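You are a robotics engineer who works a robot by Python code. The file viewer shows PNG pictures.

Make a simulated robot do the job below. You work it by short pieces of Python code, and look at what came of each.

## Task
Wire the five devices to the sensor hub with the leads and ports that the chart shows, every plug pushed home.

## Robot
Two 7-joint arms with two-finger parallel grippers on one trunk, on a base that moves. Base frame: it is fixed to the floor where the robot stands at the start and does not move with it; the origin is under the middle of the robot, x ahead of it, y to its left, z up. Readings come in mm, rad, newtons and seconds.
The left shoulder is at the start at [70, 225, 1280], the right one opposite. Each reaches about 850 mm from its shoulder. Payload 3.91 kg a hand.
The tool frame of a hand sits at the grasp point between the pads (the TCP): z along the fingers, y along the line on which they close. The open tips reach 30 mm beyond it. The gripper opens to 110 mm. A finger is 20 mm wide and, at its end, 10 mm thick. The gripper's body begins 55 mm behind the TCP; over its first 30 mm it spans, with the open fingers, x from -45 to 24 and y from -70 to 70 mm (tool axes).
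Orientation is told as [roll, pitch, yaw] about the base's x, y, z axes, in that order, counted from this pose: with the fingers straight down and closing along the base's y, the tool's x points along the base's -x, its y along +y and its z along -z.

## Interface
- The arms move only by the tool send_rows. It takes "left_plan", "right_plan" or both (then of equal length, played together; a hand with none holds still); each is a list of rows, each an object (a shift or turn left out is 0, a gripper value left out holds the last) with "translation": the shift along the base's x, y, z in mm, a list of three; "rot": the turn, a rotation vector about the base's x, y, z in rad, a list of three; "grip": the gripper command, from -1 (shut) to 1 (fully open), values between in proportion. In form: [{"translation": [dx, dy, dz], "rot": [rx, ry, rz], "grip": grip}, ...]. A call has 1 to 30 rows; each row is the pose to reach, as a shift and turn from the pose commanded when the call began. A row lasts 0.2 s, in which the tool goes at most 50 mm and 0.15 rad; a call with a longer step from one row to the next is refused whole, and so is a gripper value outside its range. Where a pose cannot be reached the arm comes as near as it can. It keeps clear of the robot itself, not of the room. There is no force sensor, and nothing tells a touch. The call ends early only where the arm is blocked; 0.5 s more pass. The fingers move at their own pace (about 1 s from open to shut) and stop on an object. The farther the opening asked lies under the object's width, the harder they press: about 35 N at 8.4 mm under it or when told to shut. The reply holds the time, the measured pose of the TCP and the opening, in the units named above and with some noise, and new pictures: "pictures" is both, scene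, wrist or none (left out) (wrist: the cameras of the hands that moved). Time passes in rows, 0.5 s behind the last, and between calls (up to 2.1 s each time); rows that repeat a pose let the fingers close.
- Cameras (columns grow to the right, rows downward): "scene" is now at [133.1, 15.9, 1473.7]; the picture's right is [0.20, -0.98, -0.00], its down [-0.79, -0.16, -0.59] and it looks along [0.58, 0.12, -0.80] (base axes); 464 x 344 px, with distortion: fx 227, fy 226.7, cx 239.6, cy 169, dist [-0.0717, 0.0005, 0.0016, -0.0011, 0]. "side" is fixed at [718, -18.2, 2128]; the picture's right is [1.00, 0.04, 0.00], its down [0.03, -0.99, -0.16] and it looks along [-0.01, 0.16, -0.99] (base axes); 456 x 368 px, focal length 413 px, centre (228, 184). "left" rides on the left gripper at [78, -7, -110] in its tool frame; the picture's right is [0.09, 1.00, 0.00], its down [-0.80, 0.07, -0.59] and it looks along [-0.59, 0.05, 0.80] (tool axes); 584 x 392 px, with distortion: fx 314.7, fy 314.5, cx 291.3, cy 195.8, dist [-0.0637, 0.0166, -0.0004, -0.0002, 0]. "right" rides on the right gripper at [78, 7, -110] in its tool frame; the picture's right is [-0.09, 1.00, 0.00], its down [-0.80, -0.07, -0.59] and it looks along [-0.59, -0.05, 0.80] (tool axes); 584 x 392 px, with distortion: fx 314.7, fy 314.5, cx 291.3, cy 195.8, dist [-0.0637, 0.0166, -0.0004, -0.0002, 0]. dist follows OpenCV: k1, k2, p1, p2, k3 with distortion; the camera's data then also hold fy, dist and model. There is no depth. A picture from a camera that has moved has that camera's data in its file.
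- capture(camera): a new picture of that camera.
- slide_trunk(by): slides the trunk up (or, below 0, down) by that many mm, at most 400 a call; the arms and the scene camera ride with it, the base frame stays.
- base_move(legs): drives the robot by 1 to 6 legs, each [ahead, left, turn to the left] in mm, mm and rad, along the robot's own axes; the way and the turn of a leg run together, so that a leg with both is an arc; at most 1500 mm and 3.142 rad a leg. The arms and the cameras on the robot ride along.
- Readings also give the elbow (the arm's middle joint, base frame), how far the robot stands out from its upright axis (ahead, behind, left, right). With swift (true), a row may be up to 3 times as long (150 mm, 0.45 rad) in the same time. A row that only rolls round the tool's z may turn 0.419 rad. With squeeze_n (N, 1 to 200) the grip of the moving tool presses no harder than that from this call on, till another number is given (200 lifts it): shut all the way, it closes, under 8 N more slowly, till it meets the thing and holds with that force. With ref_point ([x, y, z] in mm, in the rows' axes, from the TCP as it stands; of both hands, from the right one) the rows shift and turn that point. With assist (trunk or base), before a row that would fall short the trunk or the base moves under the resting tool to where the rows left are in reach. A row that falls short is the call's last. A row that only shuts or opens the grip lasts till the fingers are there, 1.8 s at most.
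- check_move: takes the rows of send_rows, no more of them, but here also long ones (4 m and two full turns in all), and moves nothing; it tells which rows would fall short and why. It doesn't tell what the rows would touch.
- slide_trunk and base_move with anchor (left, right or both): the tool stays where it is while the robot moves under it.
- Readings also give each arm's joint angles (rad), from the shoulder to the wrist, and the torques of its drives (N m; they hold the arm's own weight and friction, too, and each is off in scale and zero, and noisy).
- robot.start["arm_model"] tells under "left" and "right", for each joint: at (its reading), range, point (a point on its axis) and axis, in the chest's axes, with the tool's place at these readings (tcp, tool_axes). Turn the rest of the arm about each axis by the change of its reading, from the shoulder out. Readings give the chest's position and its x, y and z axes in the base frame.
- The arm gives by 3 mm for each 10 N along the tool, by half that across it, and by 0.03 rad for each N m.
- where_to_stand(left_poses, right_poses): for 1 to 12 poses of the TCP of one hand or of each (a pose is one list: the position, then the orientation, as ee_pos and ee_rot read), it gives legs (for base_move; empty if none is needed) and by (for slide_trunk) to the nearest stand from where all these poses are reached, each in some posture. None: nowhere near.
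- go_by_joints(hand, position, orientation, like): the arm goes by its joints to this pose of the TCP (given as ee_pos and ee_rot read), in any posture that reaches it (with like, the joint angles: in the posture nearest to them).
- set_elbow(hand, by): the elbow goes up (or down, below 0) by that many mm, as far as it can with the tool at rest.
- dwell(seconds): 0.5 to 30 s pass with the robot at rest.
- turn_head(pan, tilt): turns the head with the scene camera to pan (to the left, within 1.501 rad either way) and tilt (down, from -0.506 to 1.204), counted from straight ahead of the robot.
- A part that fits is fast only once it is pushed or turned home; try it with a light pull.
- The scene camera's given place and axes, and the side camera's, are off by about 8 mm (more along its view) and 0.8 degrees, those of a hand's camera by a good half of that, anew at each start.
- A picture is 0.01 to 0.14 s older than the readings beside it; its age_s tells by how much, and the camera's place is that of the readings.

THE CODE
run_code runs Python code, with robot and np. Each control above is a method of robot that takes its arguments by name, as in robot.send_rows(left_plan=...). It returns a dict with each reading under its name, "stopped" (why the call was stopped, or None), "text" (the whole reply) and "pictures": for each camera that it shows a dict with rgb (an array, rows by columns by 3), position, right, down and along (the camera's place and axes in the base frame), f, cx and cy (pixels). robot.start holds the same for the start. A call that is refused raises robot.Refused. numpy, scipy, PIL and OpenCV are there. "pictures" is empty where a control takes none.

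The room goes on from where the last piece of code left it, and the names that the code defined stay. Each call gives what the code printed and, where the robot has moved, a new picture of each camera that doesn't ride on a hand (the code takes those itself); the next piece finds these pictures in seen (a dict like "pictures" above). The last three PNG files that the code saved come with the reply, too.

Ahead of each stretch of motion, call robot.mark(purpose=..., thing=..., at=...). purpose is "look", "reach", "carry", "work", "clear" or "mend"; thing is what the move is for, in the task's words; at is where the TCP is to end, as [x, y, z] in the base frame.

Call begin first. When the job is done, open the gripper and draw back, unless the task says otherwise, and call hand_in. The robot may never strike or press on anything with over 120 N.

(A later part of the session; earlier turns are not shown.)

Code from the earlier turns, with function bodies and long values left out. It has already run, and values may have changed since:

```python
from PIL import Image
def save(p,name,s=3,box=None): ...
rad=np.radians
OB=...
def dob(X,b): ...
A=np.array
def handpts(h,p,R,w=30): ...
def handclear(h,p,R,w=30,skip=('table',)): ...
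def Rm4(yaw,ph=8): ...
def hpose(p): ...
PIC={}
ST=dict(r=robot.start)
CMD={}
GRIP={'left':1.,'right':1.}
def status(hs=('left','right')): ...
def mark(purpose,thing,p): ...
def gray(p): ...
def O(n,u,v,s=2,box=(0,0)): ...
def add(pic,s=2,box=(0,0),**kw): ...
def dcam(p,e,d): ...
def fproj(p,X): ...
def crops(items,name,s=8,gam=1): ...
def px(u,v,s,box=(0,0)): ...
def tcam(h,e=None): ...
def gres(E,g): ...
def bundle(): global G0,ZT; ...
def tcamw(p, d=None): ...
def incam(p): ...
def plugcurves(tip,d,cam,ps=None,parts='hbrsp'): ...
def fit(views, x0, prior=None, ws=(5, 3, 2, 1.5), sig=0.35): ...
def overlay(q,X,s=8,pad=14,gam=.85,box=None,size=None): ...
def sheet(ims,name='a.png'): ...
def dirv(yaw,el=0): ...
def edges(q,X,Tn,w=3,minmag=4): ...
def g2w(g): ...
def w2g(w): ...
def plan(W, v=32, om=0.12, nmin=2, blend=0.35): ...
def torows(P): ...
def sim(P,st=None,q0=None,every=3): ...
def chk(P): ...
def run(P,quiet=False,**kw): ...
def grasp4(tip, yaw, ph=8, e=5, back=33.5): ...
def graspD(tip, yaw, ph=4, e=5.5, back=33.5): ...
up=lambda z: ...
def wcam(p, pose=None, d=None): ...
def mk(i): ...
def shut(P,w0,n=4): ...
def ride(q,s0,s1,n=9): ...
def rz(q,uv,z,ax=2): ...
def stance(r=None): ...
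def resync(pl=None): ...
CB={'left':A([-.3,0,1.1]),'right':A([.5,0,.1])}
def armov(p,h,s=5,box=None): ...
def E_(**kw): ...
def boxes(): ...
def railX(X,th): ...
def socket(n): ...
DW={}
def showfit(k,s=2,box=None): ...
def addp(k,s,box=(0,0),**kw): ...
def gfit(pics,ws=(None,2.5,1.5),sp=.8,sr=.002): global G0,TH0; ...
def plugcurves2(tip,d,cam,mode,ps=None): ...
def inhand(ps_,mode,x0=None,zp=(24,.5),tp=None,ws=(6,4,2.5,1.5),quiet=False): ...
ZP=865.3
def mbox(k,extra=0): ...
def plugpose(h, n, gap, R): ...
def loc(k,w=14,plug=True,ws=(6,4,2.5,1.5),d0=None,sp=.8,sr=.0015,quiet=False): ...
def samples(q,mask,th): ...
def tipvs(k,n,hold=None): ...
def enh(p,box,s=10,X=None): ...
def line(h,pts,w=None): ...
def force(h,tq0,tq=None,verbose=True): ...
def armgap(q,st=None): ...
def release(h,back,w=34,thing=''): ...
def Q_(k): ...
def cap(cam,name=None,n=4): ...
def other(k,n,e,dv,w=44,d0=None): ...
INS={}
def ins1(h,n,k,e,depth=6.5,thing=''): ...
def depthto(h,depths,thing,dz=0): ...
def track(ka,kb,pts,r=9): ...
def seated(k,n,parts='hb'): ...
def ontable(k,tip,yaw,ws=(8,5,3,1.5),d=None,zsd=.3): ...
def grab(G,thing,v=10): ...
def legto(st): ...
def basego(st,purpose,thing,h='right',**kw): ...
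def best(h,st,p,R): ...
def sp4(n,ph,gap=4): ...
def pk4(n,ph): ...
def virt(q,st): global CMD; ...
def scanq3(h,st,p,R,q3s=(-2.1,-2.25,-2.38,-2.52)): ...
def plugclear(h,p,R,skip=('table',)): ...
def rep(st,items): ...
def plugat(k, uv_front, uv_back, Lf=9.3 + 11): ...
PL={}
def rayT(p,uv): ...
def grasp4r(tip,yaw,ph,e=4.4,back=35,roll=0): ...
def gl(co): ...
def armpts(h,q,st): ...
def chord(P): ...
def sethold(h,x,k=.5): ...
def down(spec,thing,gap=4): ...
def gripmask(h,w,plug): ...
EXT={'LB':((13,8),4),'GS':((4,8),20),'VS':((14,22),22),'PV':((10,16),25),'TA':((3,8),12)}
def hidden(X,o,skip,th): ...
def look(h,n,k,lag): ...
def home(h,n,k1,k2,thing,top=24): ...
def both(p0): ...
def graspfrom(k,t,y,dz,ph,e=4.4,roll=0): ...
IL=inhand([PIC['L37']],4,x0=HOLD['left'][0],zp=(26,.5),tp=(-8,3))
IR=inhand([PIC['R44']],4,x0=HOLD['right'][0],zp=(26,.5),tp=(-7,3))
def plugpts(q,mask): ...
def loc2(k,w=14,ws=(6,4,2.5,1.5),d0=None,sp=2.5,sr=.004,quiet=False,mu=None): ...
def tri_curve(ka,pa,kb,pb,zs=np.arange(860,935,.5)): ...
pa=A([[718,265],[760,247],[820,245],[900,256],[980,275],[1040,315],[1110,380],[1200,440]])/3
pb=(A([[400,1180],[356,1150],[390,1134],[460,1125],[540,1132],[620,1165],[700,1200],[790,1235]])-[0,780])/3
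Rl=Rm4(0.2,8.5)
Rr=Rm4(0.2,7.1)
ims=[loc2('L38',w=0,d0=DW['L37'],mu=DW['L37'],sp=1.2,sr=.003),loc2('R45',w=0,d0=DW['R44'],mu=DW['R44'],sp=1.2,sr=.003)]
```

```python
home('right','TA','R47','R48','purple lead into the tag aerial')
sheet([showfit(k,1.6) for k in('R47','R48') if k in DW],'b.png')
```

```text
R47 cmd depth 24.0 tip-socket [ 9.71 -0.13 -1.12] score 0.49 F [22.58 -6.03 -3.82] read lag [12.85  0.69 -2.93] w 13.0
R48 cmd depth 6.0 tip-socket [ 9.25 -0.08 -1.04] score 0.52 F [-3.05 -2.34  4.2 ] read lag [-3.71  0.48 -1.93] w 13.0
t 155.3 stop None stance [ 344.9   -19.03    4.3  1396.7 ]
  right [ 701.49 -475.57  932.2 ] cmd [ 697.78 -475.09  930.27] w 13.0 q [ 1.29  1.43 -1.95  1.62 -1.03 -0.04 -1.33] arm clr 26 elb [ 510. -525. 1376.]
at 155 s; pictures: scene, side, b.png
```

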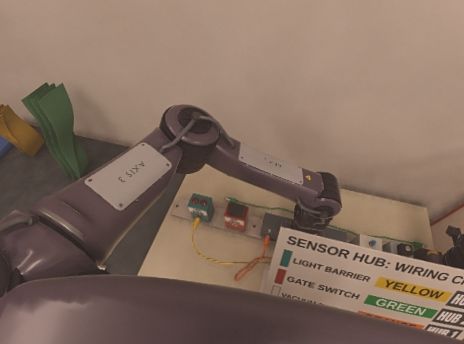

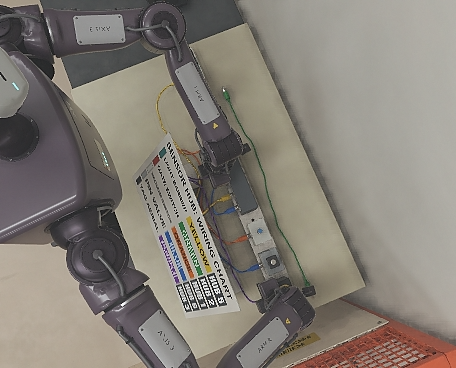

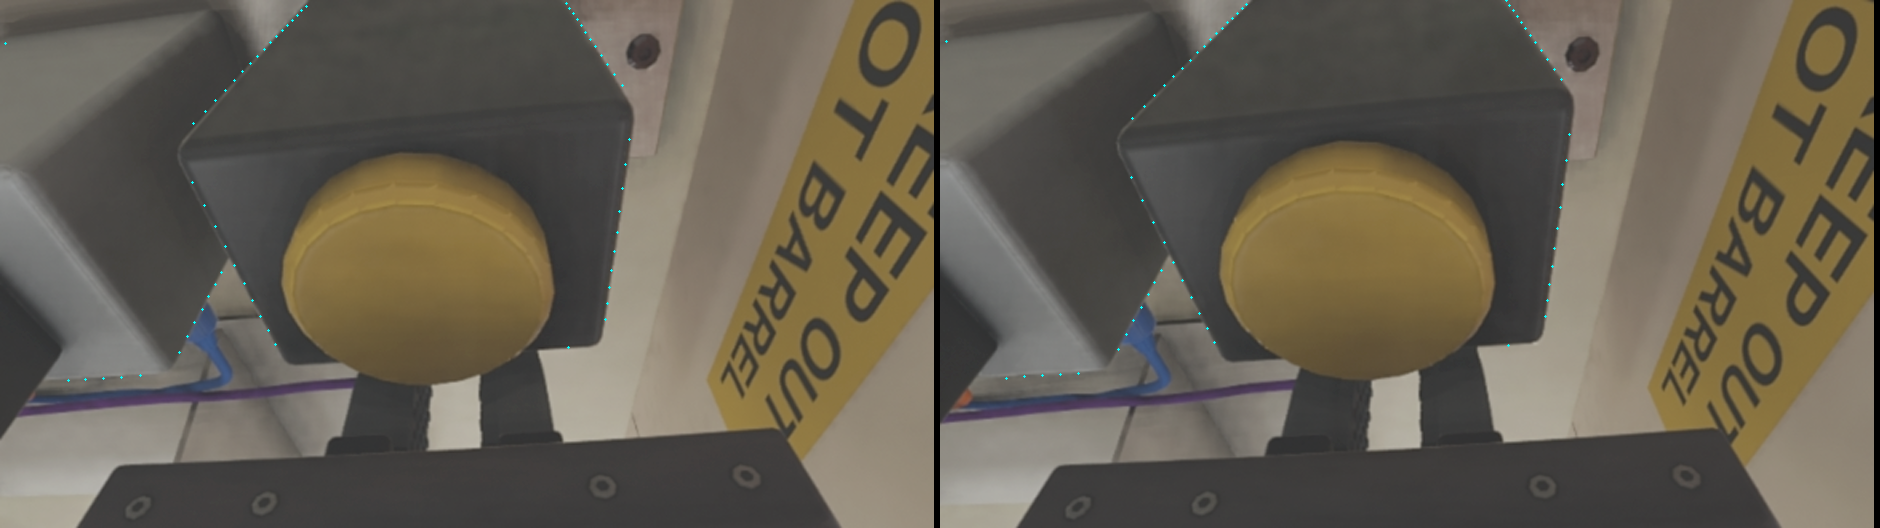

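```python
keep=dict(CMD);gk=GRIP['right'];p0=CMD['right'][0]+[3.3,0,0];CMD['right']=(p0,CMD['right'][1]);GRIP['right']=w2g(32)
def wr(p0): return {'right':[(p0+[-2,0,55],Rm4(-2,7),None),(A([722,-468,1020.]),Rm4(-15,6),None),(A([815,-470,1022.]),Rm4(-62,4),None),(A([845,-492,975.]),Rm4(-90,3),48)]}
P=plan(wr(p0),v=34,om=.14);qe=sim(P,every=1)
CMD.update(keep);GRIP['right']=gk
```

```text
r 0 [ 701. -475.  937.] [ 1.29  1.42 -1.95  1.62 -1.04 -0.04 -1.31]  arm 26 self 284 (12, 'topTA')
   r 1 [ 700. -475.  957.] [ 1.33  1.47 -1.93  1.66 -1.1  -0.04 -1.3 ]  arm 24 self 286 (14, 'topTA')
   r 2 [ 703. -474.  990.] [ 1.39  1.52 -1.88  1.72 -1.21 -0.04 -1.23]  arm 21 self 289 (13, 'topTA')
   r 3 [ 717. -470. 1012.] [ 1.43  1.52 -1.84  1.72 -1.27 -0.02 -1.09]  arm 21 self 289 (11, 'topTA')
   r 4 [ 732. -469. 1018.] [ 1.44  1.49 -1.82  1.68 -1.28  0.01 -0.95]  arm 23 self 287 (14, 'topTA')
   r 5 [ 748. -469. 1020.] [ 1.45  1.45 -1.81  1.64 -1.28  0.03 -0.83]  arm 25 self 286 (17, 'topTA')
   r 6 [ 764. -469. 1021.] [ 1.45  1.41 -1.81  1.58 -1.28  0.04 -0.7 ]  arm 28 self 283 (17, 'topTA')
   r 7 [ 779. -469. 1021.] [ 1.44  1.38 -1.8   1.53 -1.27  0.06 -0.57]  arm 32 self 281 (18, 'topTA')
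   r 8 [ 795. -470. 1021.] [ 1.44  1.34 -1.79  1.48 -1.26  0.07 -0.45]  arm 36 self 278 (17, 'topTA')
   r 9 [ 809. -472. 1018.] [ 1.43  1.3  -1.78  1.42 -1.25  0.08 -0.33]  arm 40 self 274 (16, 'topTA')
   r 10 [ 821. -475. 1011.] [ 1.41  1.26 -1.78  1.36 -1.23  0.09 -0.21]  arm 44 self 271 (14, 'topTA')
   r 11 [ 830. -481.  999.] [ 1.38  1.23 -1.77  1.29 -1.19  0.1  -0.1 ]  arm 49 self 268 (18, 'topTA')
   r 12 [ 838. -487.  986.] [ 1.34  1.19 -1.77  1.22 -1.15  0.11  0.02]  arm 54 self 264 (25, 'TA')
   r 13 [ 843. -491.  978.] [ 1.32  1.17 -1.77  1.18 -1.14  0.12  0.08]  arm 58 self 262 (30, 'TA')
   r 14 [ 845. -492.  975.] [ 1.31  1.16 -1.76  1.16 -1.13  0.12  0.1 ]  arm 59 self 261 (31, 'TA')
right 15 rows; min arm 21 (11, 'topTA') margin 0.18
at 155 s; pictures: none, as the robot has not moved
```

```python
release('right',[3.3,0,0],32,'purple lead')
W=wr(CMD['right'][0]);P=plan(W,v=34,om=.14);sim(P,every=0)
mark('reach','green lead',W['right'][-1][0]);run(P)
cap('left','L39');cap('right','R49')
im=loc2('L39',w=0,d0=DW['L38'],mu=DW['L38'],sp=1.2,sr=.003);print(tipvs('L39','H3'))
sheet([im],'b.png');save(PIC['R49'],'a.png',2)
```

```text
right 15 rows; min arm 21 (11, 'topTA') margin 0.18
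t 159.8 stop None stance [ 345.67  -19.04    4.25 1399.  ]
  right [ 844.88 -491.8   976.3 ] cmd [ 845. -492.  975.] w 47.6 q [ 1.32  1.17 -1.77  1.17 -1.13  0.12  0.1 ] arm clr 57 elb [ 583. -492. 1362.]
L39 d [2.74 1.06 2.53] [-0.19  0.05  0.15] sd [0.25 0.37 0.32] 42 7 med 0.25 read-cmd [0.75 0.09 1.79] cam-cmd [0.44 3.04 2.04]
(array([-4.35, -1.14,  1.62]), array([ 1.  ,  0.01, -0.  ]))
at 160 s; pictures: scene, side, b.png, a.png
```

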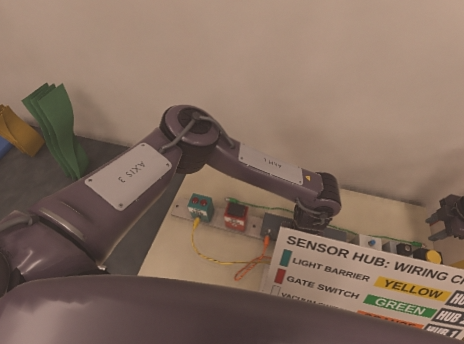

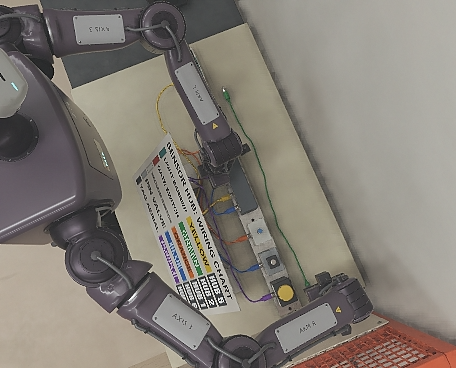

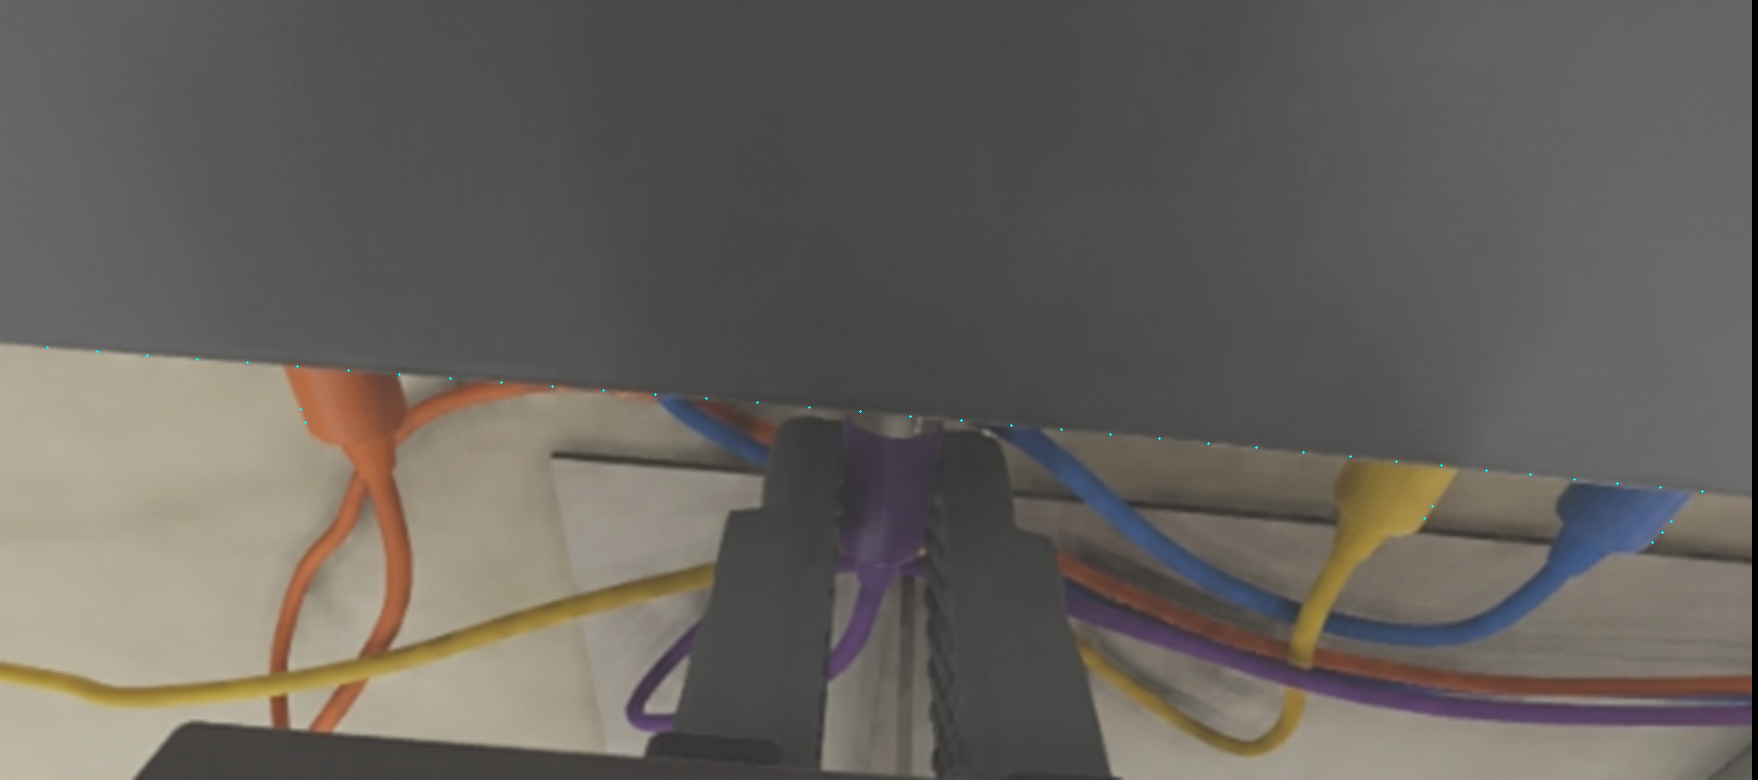

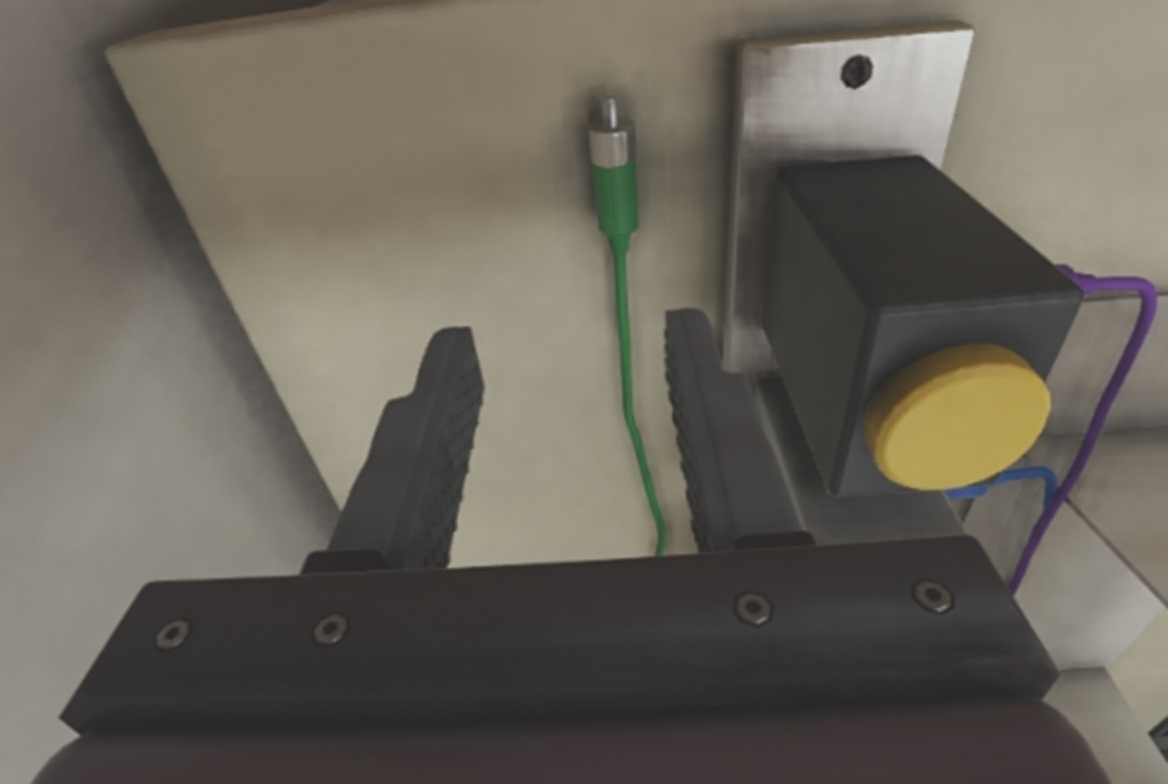

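```python
ins1('left','H3','L39',A([-4.4,-1.15,1.35]),thing='purple lead into hub port 3')
def look2(h,n,k):
    cap(h,k);k0=INS[h]['k'];p,p0=PIC[k],PIC[k0]
    mu=DW[k0]+np.r_[(p['read'][0]-p['pose'][0])-(p0['read'][0]-p0['pose'][0]),0,0,0]
    im=loc2(k,w=0,d0=mu,mu=mu,sp=1.2,sr=.004,ws=(5,3,2,1.5),quiet=True);e,dv=tipvs(k,n);F=force(h,INS[h]['tq0'],verbose=False)
    print(k,'cmd depth %.1f'%(CMD[h][0]-INS[h]['base'])[0],'tip-socket',e,'by reading',e+(mu-DW[k])[:3],'F',F,'w',ST['r'][h+'_gripper_width']);look2.im=im;return e
look2('left','H3','L40');status(['left']);sheet([look2.im],'b.png')
```

```text
L40 cmd depth 6.5 tip-socket [ 2.85 -0.59  0.52] by reading [ 4.13 -0.28  0.44] F [ 5.31 -1.02 -1.93] w 13.4
t 161.1 stop None stance [ 342.88  -17.68    4.25 1397.6 ]
  left [693.57 -85.9  933.  ] cmd [695.25 -85.65 931.06] w 13.4 q [ 1.35 -0.17 -2.03  1.3  -1.13  0.05 -0.14] arm clr 34 elb [ 683.  165. 1323.]
at 161 s; pictures: scene, side, b.png
```

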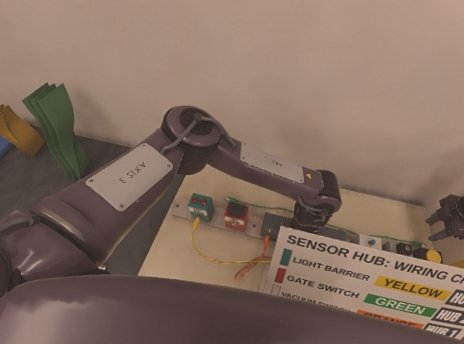

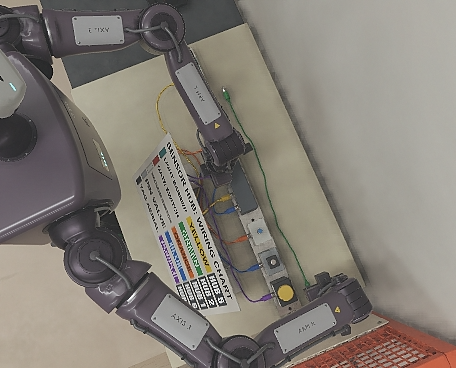

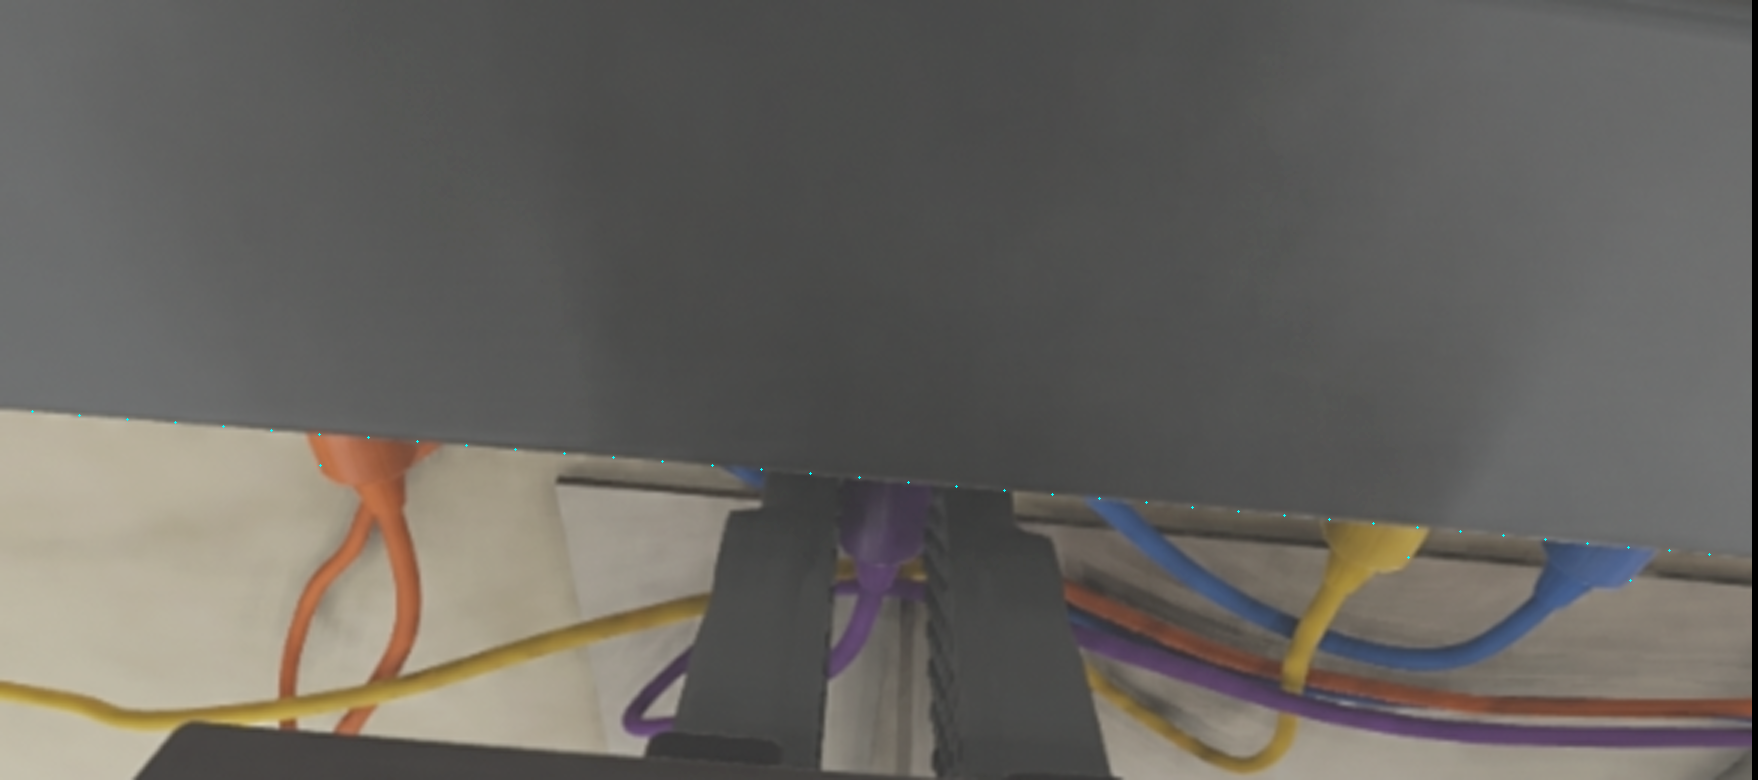

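```python
def home(h,n,k1,k2,thing,top=24):
    depthto(h,list(np.linspace(9,top,6)),thing)
    e=look2(h,n,k1);ims=[look2.im]
    if not 8.9<e[0]<12.2: print('NOT HOME?');sheet(ims,'b.png');return
    depthto(h,[top-5,top-10,9.8,6],thing+' (light pull)')
    look2(h,n,k2);status([h]);ims.append(look2.im);Image.fromarray(np.vstack(ims)).save('b.png')
home('left','H3','L41','L42','purple lead into hub port 3')
```

```text
L41 cmd depth 24.0 tip-socket [11.24  1.19  0.76] by reading [10.53  1.19  1.41] F [17.95 -1.66 -4.11] w 13.4
L42 cmd depth 6.0 tip-socket [10.88  1.37  0.95] by reading [11.45  1.37  0.43] F [-3.38 -0.43  0.44] w 13.4
t 163.5 stop None stance [ 345.9   -19.25    4.25 1398.8 ]
  left [700.9  -84.47 933.  ] cmd [694.75 -85.65 931.06] w 13.4 q [ 1.35 -0.16 -2.03  1.31 -1.13  0.03 -0.14] arm clr 38 elb [ 685.  169. 1327.]
at 164 s; pictures: scene, side, b.png
```

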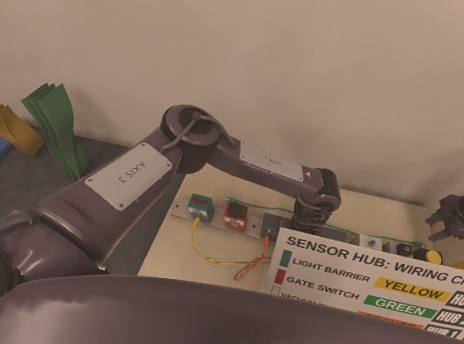

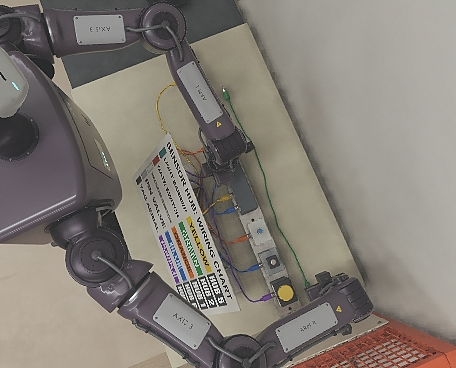

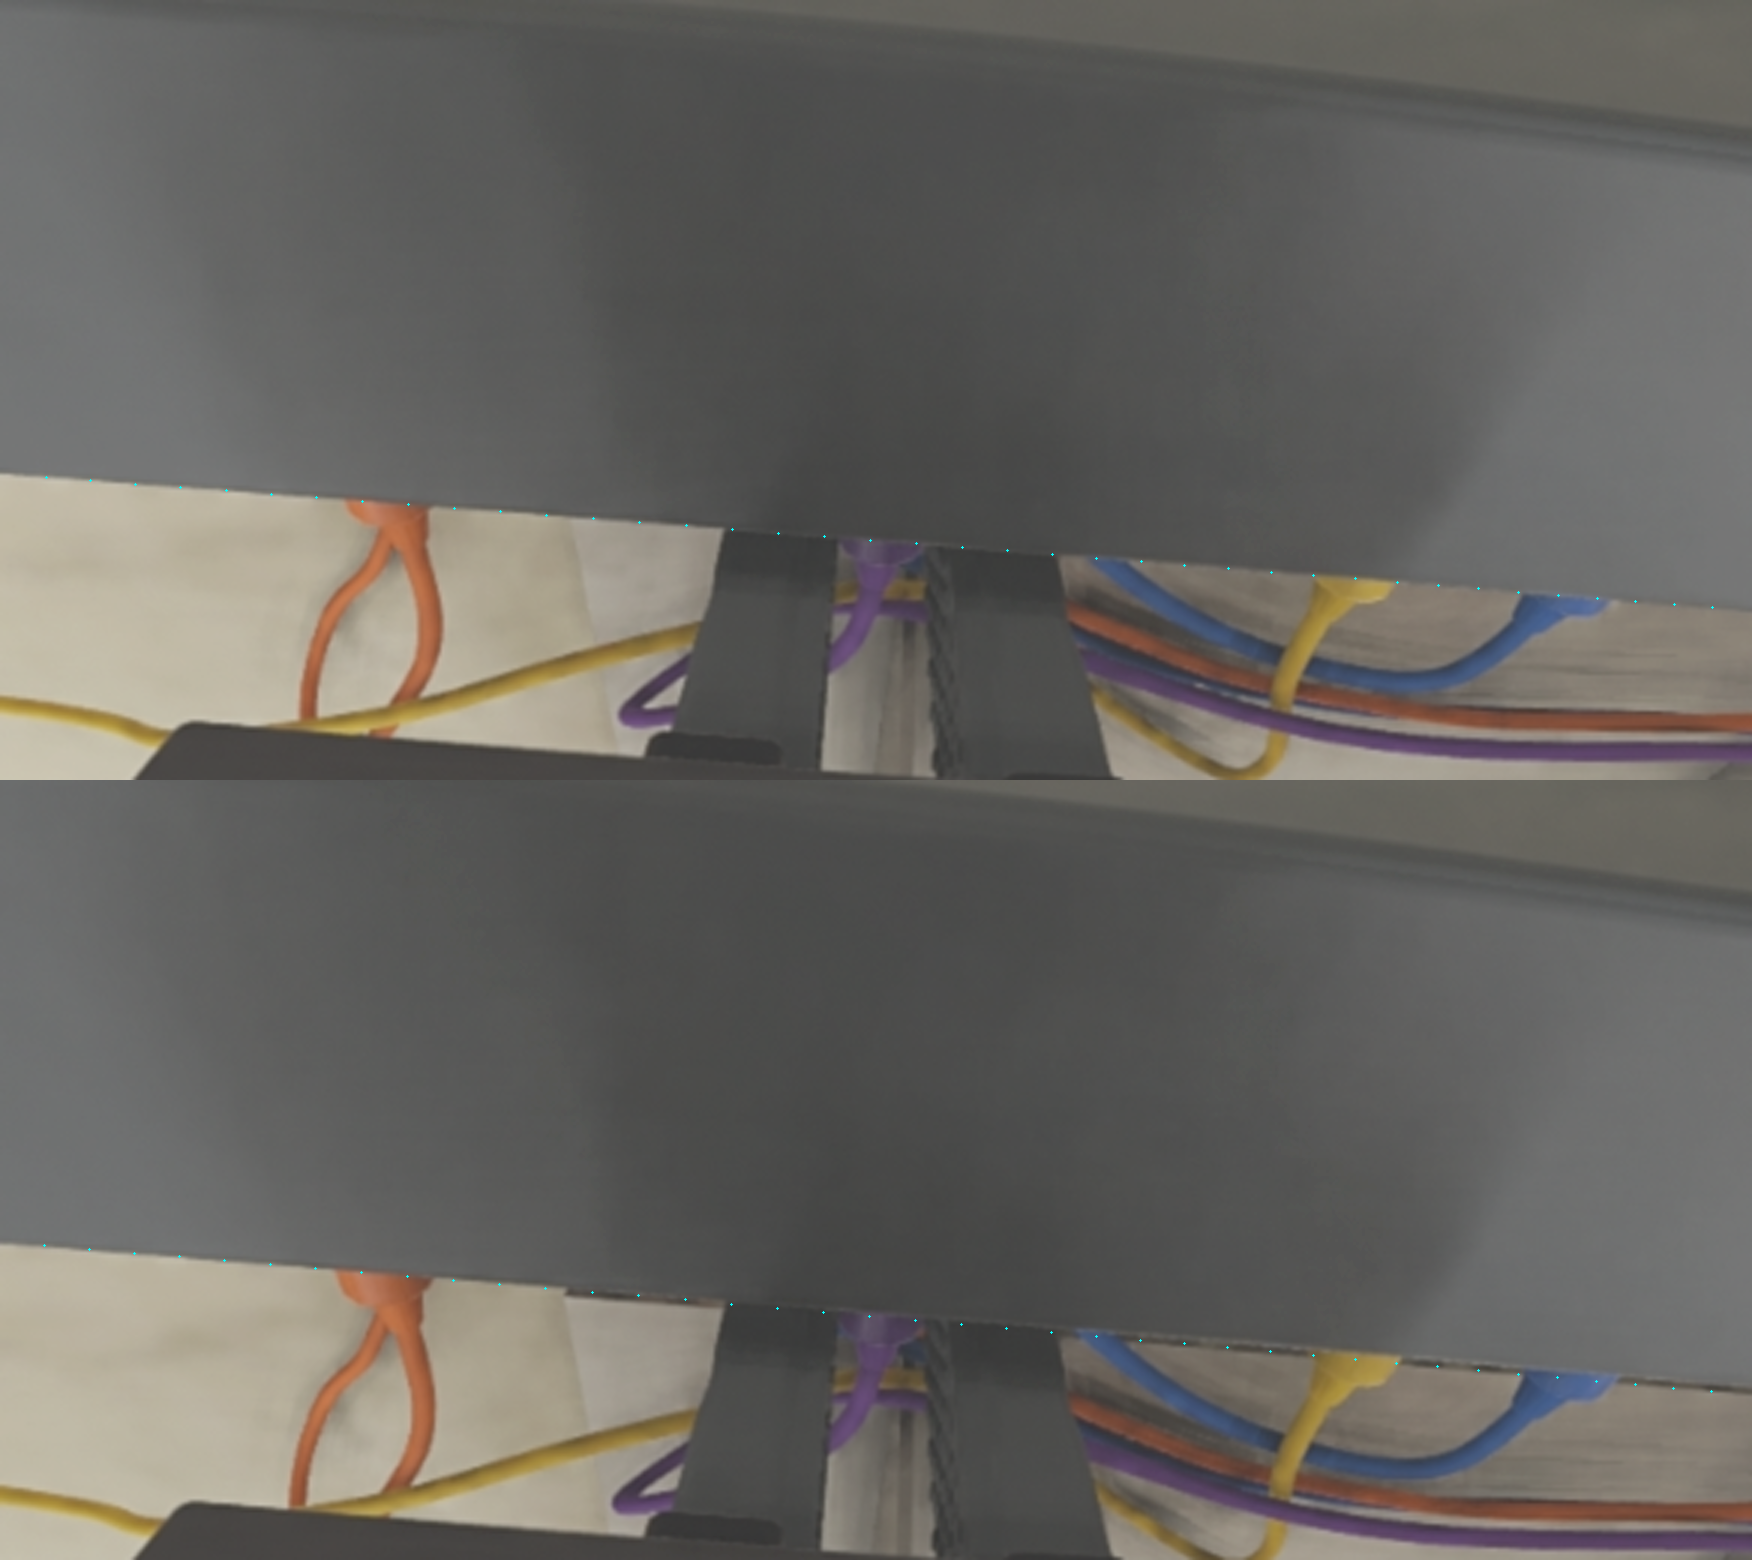

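```python
loc('R49',w=48,plug=False,sp=2,sr=.004)
PL['greR']=plugat('R49',(611/2,163/2),(619/2,234/2));sheet([ontable.im,showfit('R49',1.6)],'a.png');print(PL['greL'],OB['GS'][0]+OB['GS'][1],OB['TA'][0]+OB['TA'][1])
def greenpose(t,y,dz=0,e=4.3):
    p,R=grasp4r(A([t[0]+10,t[1],ZP-dz]),y,3,e,35,-2);return p,R
GG={'left':greenpose(PL['greL'][0],90),'right':greenpose(PL['greR'][0],-90)}
for h in GG: print(h,GG[h][0],handclear(h,*GG[h],44),[ (k,round(float(dob(handpts(h,*GG[h],44),OB[k]).min()))) for k in('fence','GS','TA','topGS','topTA','LB')])
keep=dict(CMD);gk=GRIP['left'];p0=CMD['left'][0]+[4.5,0,0];CMD['left']=(p0,CMD['left'][1]);GRIP['left']=w2g(30)
ppl=GG['left'][0]+[4,0,26];ppr=GG['right'][0]+[3,0,26]-DW['R49'][:3]*[1,1,0]
def both(p0):
    WL=[(p0+[-3,0,58],Rm4(2,8),None),(A([725,-62,1010.]),Rm4(18,7),None),(A([832,40,1012.]),Rm4(68,4),None),(A([846,136,965.]),Rm4(88,3),44),(ppl,GG['left'][1],44)]
    a=CMD['right'][0];WR=[(a+(ppr-a)*f,GG['right'][1] if f else CMD['right'][1],44) for f in(0.,0.,.2,.6,1)]
    return plan({'left':WL,'right':WR},v=34,om=.14)
P=both(p0);qe=sim(P,every=3);sim({h:[(GG[h][0],GG[h][1],44)] for h in GG},q0=qe)
CMD.update(keep);GRIP['left']=gk
```

```text
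R49 d [-0.72 -1.72  2.54] [ 0.01 -0.05  0.1 ] sd [0.39 0.4  0.54] 35 med 0.13 read-cmd [-0.12  0.2   1.3 ] cam-cmd [ 1.63 -0.63  3.17]
R49 tip [ 828.96 -532.04  865.25] yaw -89.8 rms 0.15
(array([826.94, 175.88, 865.1 ]), np.float64(90.20639306296125)) [773.6  138.33 960.31] [ 775.71 -442.01  960.31]
left [837.83 142.22 890.95] (8, 'GS') [('fence', 732), ('GS', 8), ('TA', 544), ('topGS', 15), ('topTA', 552), ('LB', 25)]
right [ 839.86 -498.39  890.95] (8, 'TA') [('fence', 26), ('GS', 531), ('TA', 8), ('topGS', 541), ('topTA', 11), ('LB', 651)]
   l 0 [699. -86. 938.] [ 1.35 -0.16 -2.03  1.31 -1.13  0.05 -0.14]  arm 39 self 131 (14, 'hub')
   l 3 [ 714.  -71. 1002.] [ 1.45 -0.04 -1.9   1.47 -1.23  0.05  0.08]  arm 56 self 144 (20, 'hub')
   l 6 [ 761.  -28. 1011.] [ 1.45  0.11 -1.84  1.47 -1.25  0.02  0.33]  arm 96 self 156 (30, 'hub')
   l 9 [ 810.   20. 1011.] [ 1.44  0.22 -1.81  1.4  -1.25 -0.01  0.55]  arm 112 self 165 (32, 'hub')
   l 12 [840.  94. 985.] [ 1.38  0.37 -1.8   1.35 -1.21 -0.06  0.73]  arm 90 self 178 (32, 'GS')
   l 15 [842. 141. 923.] [ 1.28  0.4  -1.84  1.21 -1.11 -0.06  0.74]  arm 86 self 175 (18, 'topGS')
   l 16 [842. 142. 917.] [ 1.27  0.39 -1.84  1.19 -1.1  -0.06  0.74]  arm 85 self 173 (18, 'topGS')
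left 17 rows; min arm 34 (14, 'hub') margin 0.22
   r 0 [ 845. -492.  975.] [ 1.31  1.16 -1.77  1.16 -1.12  0.13  0.11]  arm 59 self 261 (31, 'topTA')
   r 3 [ 845. -492.  975.] [ 1.31  1.16 -1.77  1.16 -1.12  0.13  0.11]  arm 59 self 261 (33, 'TA')
   r 6 [ 845. -492.  971.] [ 1.3   1.14 -1.78  1.14 -1.13  0.13  0.1 ]  arm 62 self 259 (32, 'fence')
   r 9 [ 845. -493.  965.] [ 1.3   1.12 -1.78  1.1  -1.13  0.15  0.09]  arm 64 self 256 (32, 'TA')
   r 12 [ 844. -494.  950.] [ 1.26  1.09 -1.79  1.06 -1.1   0.16  0.09]  arm 54 self 253 (31, 'fence')
   r 15 [ 844. -496.  920.] [ 1.2   1.03 -1.81  0.97 -1.03  0.2   0.07]  arm 36 self 246 (12, 'topTA')
   r 16 [ 844. -497.  917.] [ 1.19  1.02 -1.81  0.96 -1.03  0.2   0.07]  arm 34 self 245 (12, 'topTA')
right 17 rows; min arm 34 (12, 'topTA') margin 0.34
   l 0 [838. 142. 891.] [ 1.22  0.37 -1.86  1.14 -1.05 -0.06  0.71]  arm 90 self 167 (8, 'GS')
left 1 rows; min arm 90 (8, 'GS') margin 0.41
   r 0 [ 840. -498.  891.] [ 1.13  0.97 -1.82  0.88 -0.97  0.23  0.07]  arm 17 self 238 (8, 'TA')
right 1 rows; min arm 17 (8, 'TA') margin 0.50
at 164 s; pictures: a.png
```

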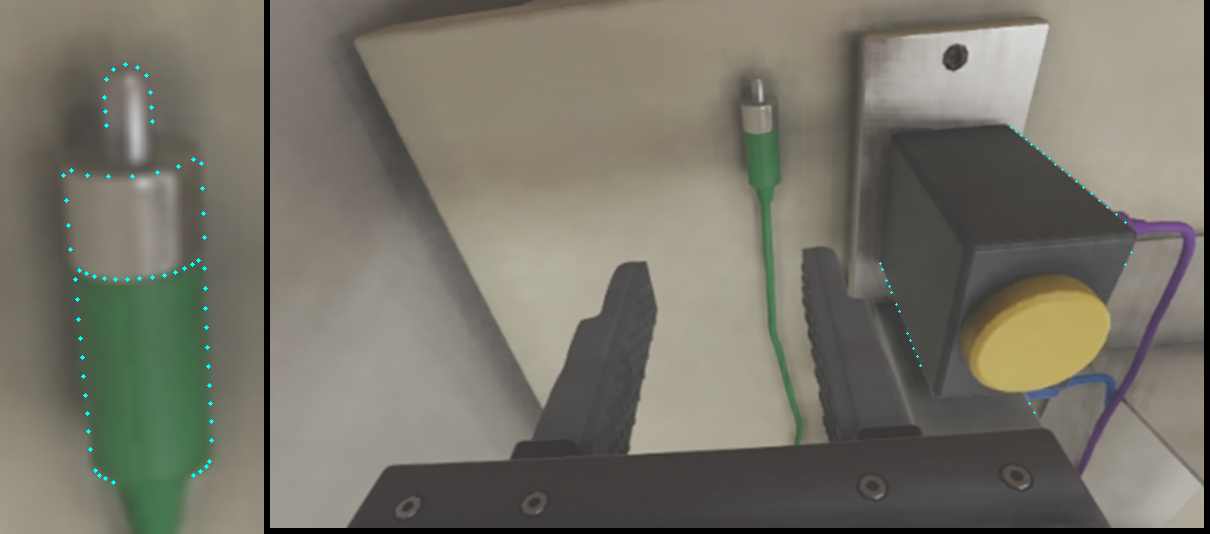

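```python
release('left',[4.5,0,0],30,'purple lead')
P=both(CMD['left'][0]);sim(P,every=0)
mark('reach','green lead',ppl);run(P)
cap('left','L43');cap('right','R50')
ims=[]
tl_,yl_=ontable('L43',PL['greL'][0]-[1,0,0],PL['greL'][1],d=np.zeros(6),zsd=1.5);ims.append(ontable.im)
tr_,yr_=ontable('R50',PL['greR'][0]+[1,2,0],PL['greR'][1],d=np.zeros(6),zsd=1.5);ims.append(ontable.im)
for k in('L43','R50'): p=PIC[k];print(k,'read-cmd',p['read'][0]-p['pose'][0],'cam-cmd',hpose(p)[0]+hpose(p)[1]@CB[p['cam']]-p['pose'][0])
sheet(ims,'b.png');sheet([PIC['L43']['rgb'],PIC['R50']['rgb']],'a.png')
```

```text
left 17 rows; min arm 34 (14, 'hub') margin 0.21
right 17 rows; min arm 33 (12, 'topTA') margin 0.33
t 168.5 stop None stance [ 345.72  -16.22    4.25 1396.7 ]
  left [843.82 142.65 916.9 ] cmd [841.83 142.22 916.95] w 44.4 q [ 1.27  0.39 -1.83  1.2  -1.11 -0.06  0.74] arm clr 84 elb [ 659.  334. 1307.]
  right [ 843.52 -497.77  919.2 ] cmd [ 843.58 -496.66  916.95] w 44.2 q [ 1.2   1.04 -1.79  0.98 -1.04  0.18  0.06] arm clr 36 elb [ 603. -474. 1335.]
L43 tip [826.38 173.47 864.15] yaw 90.0 rms 0.19
R50 tip [ 829.01 -530.55  862.09] yaw -89.9 rms 0.24
L43 read-cmd [ 1.98  0.43 -0.05] cam-cmd [0.1  2.54 1.7 ]
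R50 read-cmd [-0.06 -1.1   2.25] cam-cmd [ 0.79 -0.79  3.34]
at 169 s; pictures: scene, side, b.png, a.png
```

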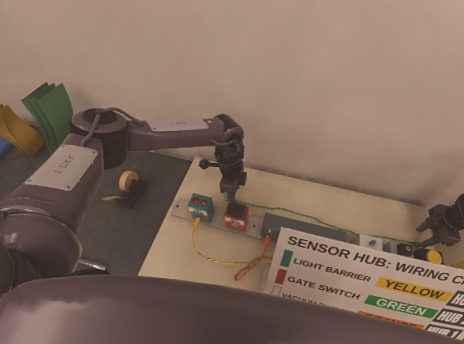

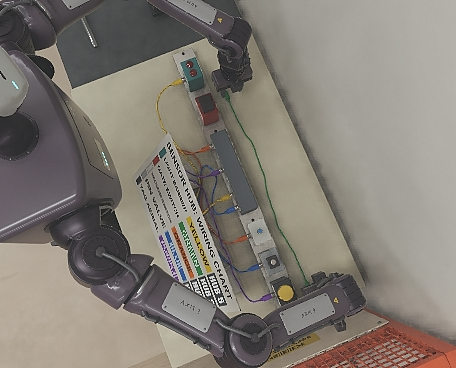

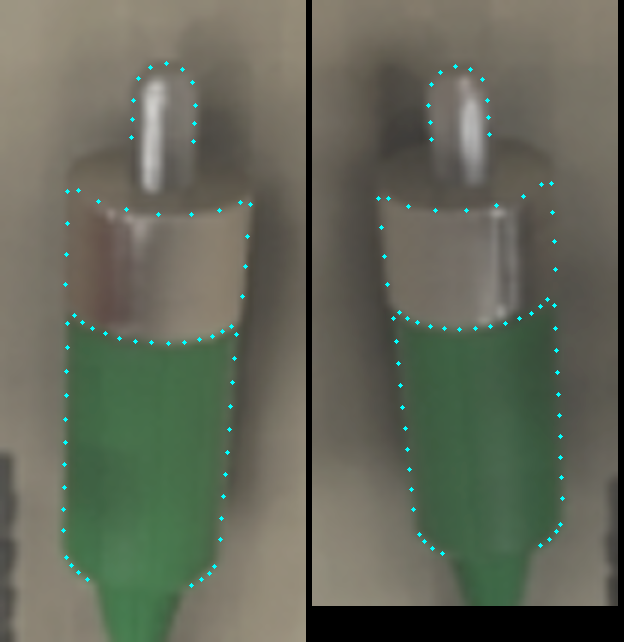

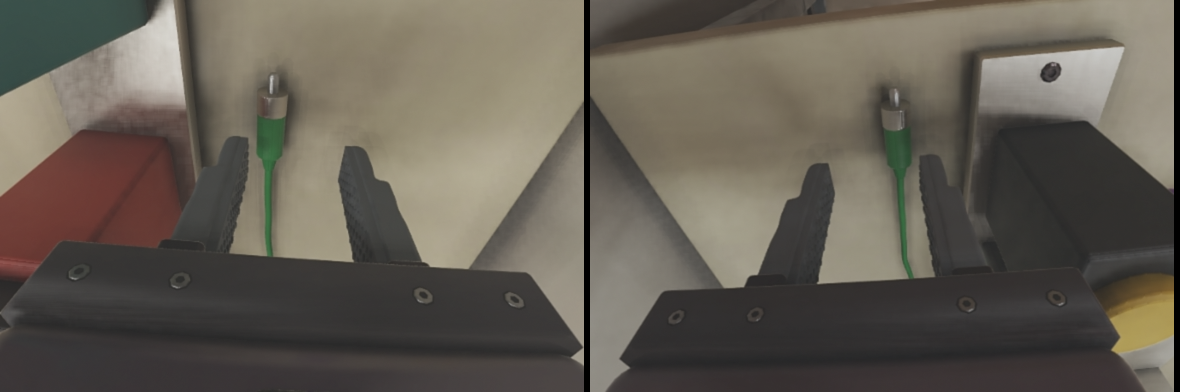

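```python
def gfrom(k,t,y,dz):
    t,y=ontable(k,t+up(dz),y,d=A([0,0,dz,0,0,0.]),zsd=.2,ws=(4,2.5,1.5));return greenpose(t,y,dz,4.3)
GG={'left':gfrom('L43',tl_,yl_,.8),'right':gfrom('R50',tr_,yr_,2.4)}
print({h:GG[h][0] for h in GG});sim({h:[(GG[h][0],GG[h][1],44)] for h in GG})
grab(GG,'green lead')
cap('left','L44');cap('right','R51')
IL=inhand([PIC['L44']],4,x0=A([2,0,26,0,rad(-3)]),zp=(26,.5),tp=(-3,3));ims=list(inhand.ims)
IR=inhand([PIC['R51']],4,x0=A([2,0,26,0,rad(-3)]),zp=(26,.5),tp=(-3,3));ims+=list(inhand.ims)
sheet(ims,'b.png');sheet([PIC['L44']['rgb'],PIC['R51']['rgb']],'a.png')
```

```text
L43 tip [826.39 173.61 865.25] yaw 90.0 rms 0.19
R50 tip [ 829.01 -530.92  865.2 ] yaw -89.9 rms 0.21
{'left': array([837.31, 139.96, 890.15]), 'right': array([ 839.85, -497.27,  888.55])}
   l 0 [837. 140. 890.] [ 1.22  0.36 -1.86  1.14 -1.06 -0.07  0.72]  arm 90 self 166 (8, 'GS')
left 1 rows; min arm 90 (8, 'GS') margin 0.41
   r 0 [ 840. -497.  889.] [ 1.13  0.97 -1.81  0.87 -0.97  0.23  0.05]  arm 13 self 238 (8, 'TA')
right 1 rows; min arm 13 (8, 'TA') margin 0.49
t 171.3 stop None stance [ 345.45  -16.09    4.25 1396.7 ]
  left [837.57 141.18 891.1 ] cmd [837.31 139.96 890.15] w 13.5 q [ 1.22  0.37 -1.85  1.15 -1.06 -0.08  0.72] arm clr 91 elb [ 655.  325. 1295.]
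  right [ 840.89 -499.    891.2 ] cmd [ 839.85 -497.27  888.55] w 13.3 q [ 1.13  0.99 -1.79  0.9  -0.98  0.21  0.05] arm clr 18 elb [ 610. -463. 1317.]
left centre [ 3.61 -0.07 23.94] yaw,tilt [ 0.34 -4.41] tip [36.51  0.12 21.4 ] sd [0.33 0.09 0.52] [0.23 0.49] rms 0.22
right centre [ 1.27  0.01 24.31] yaw,tilt [ 0.14 -4.79] tip [34.16  0.08 21.55] sd [0.51 0.12 0.71] [0.32 0.59] rms 0.36
at 171 s; pictures: scene, side, b.png, a.png
```

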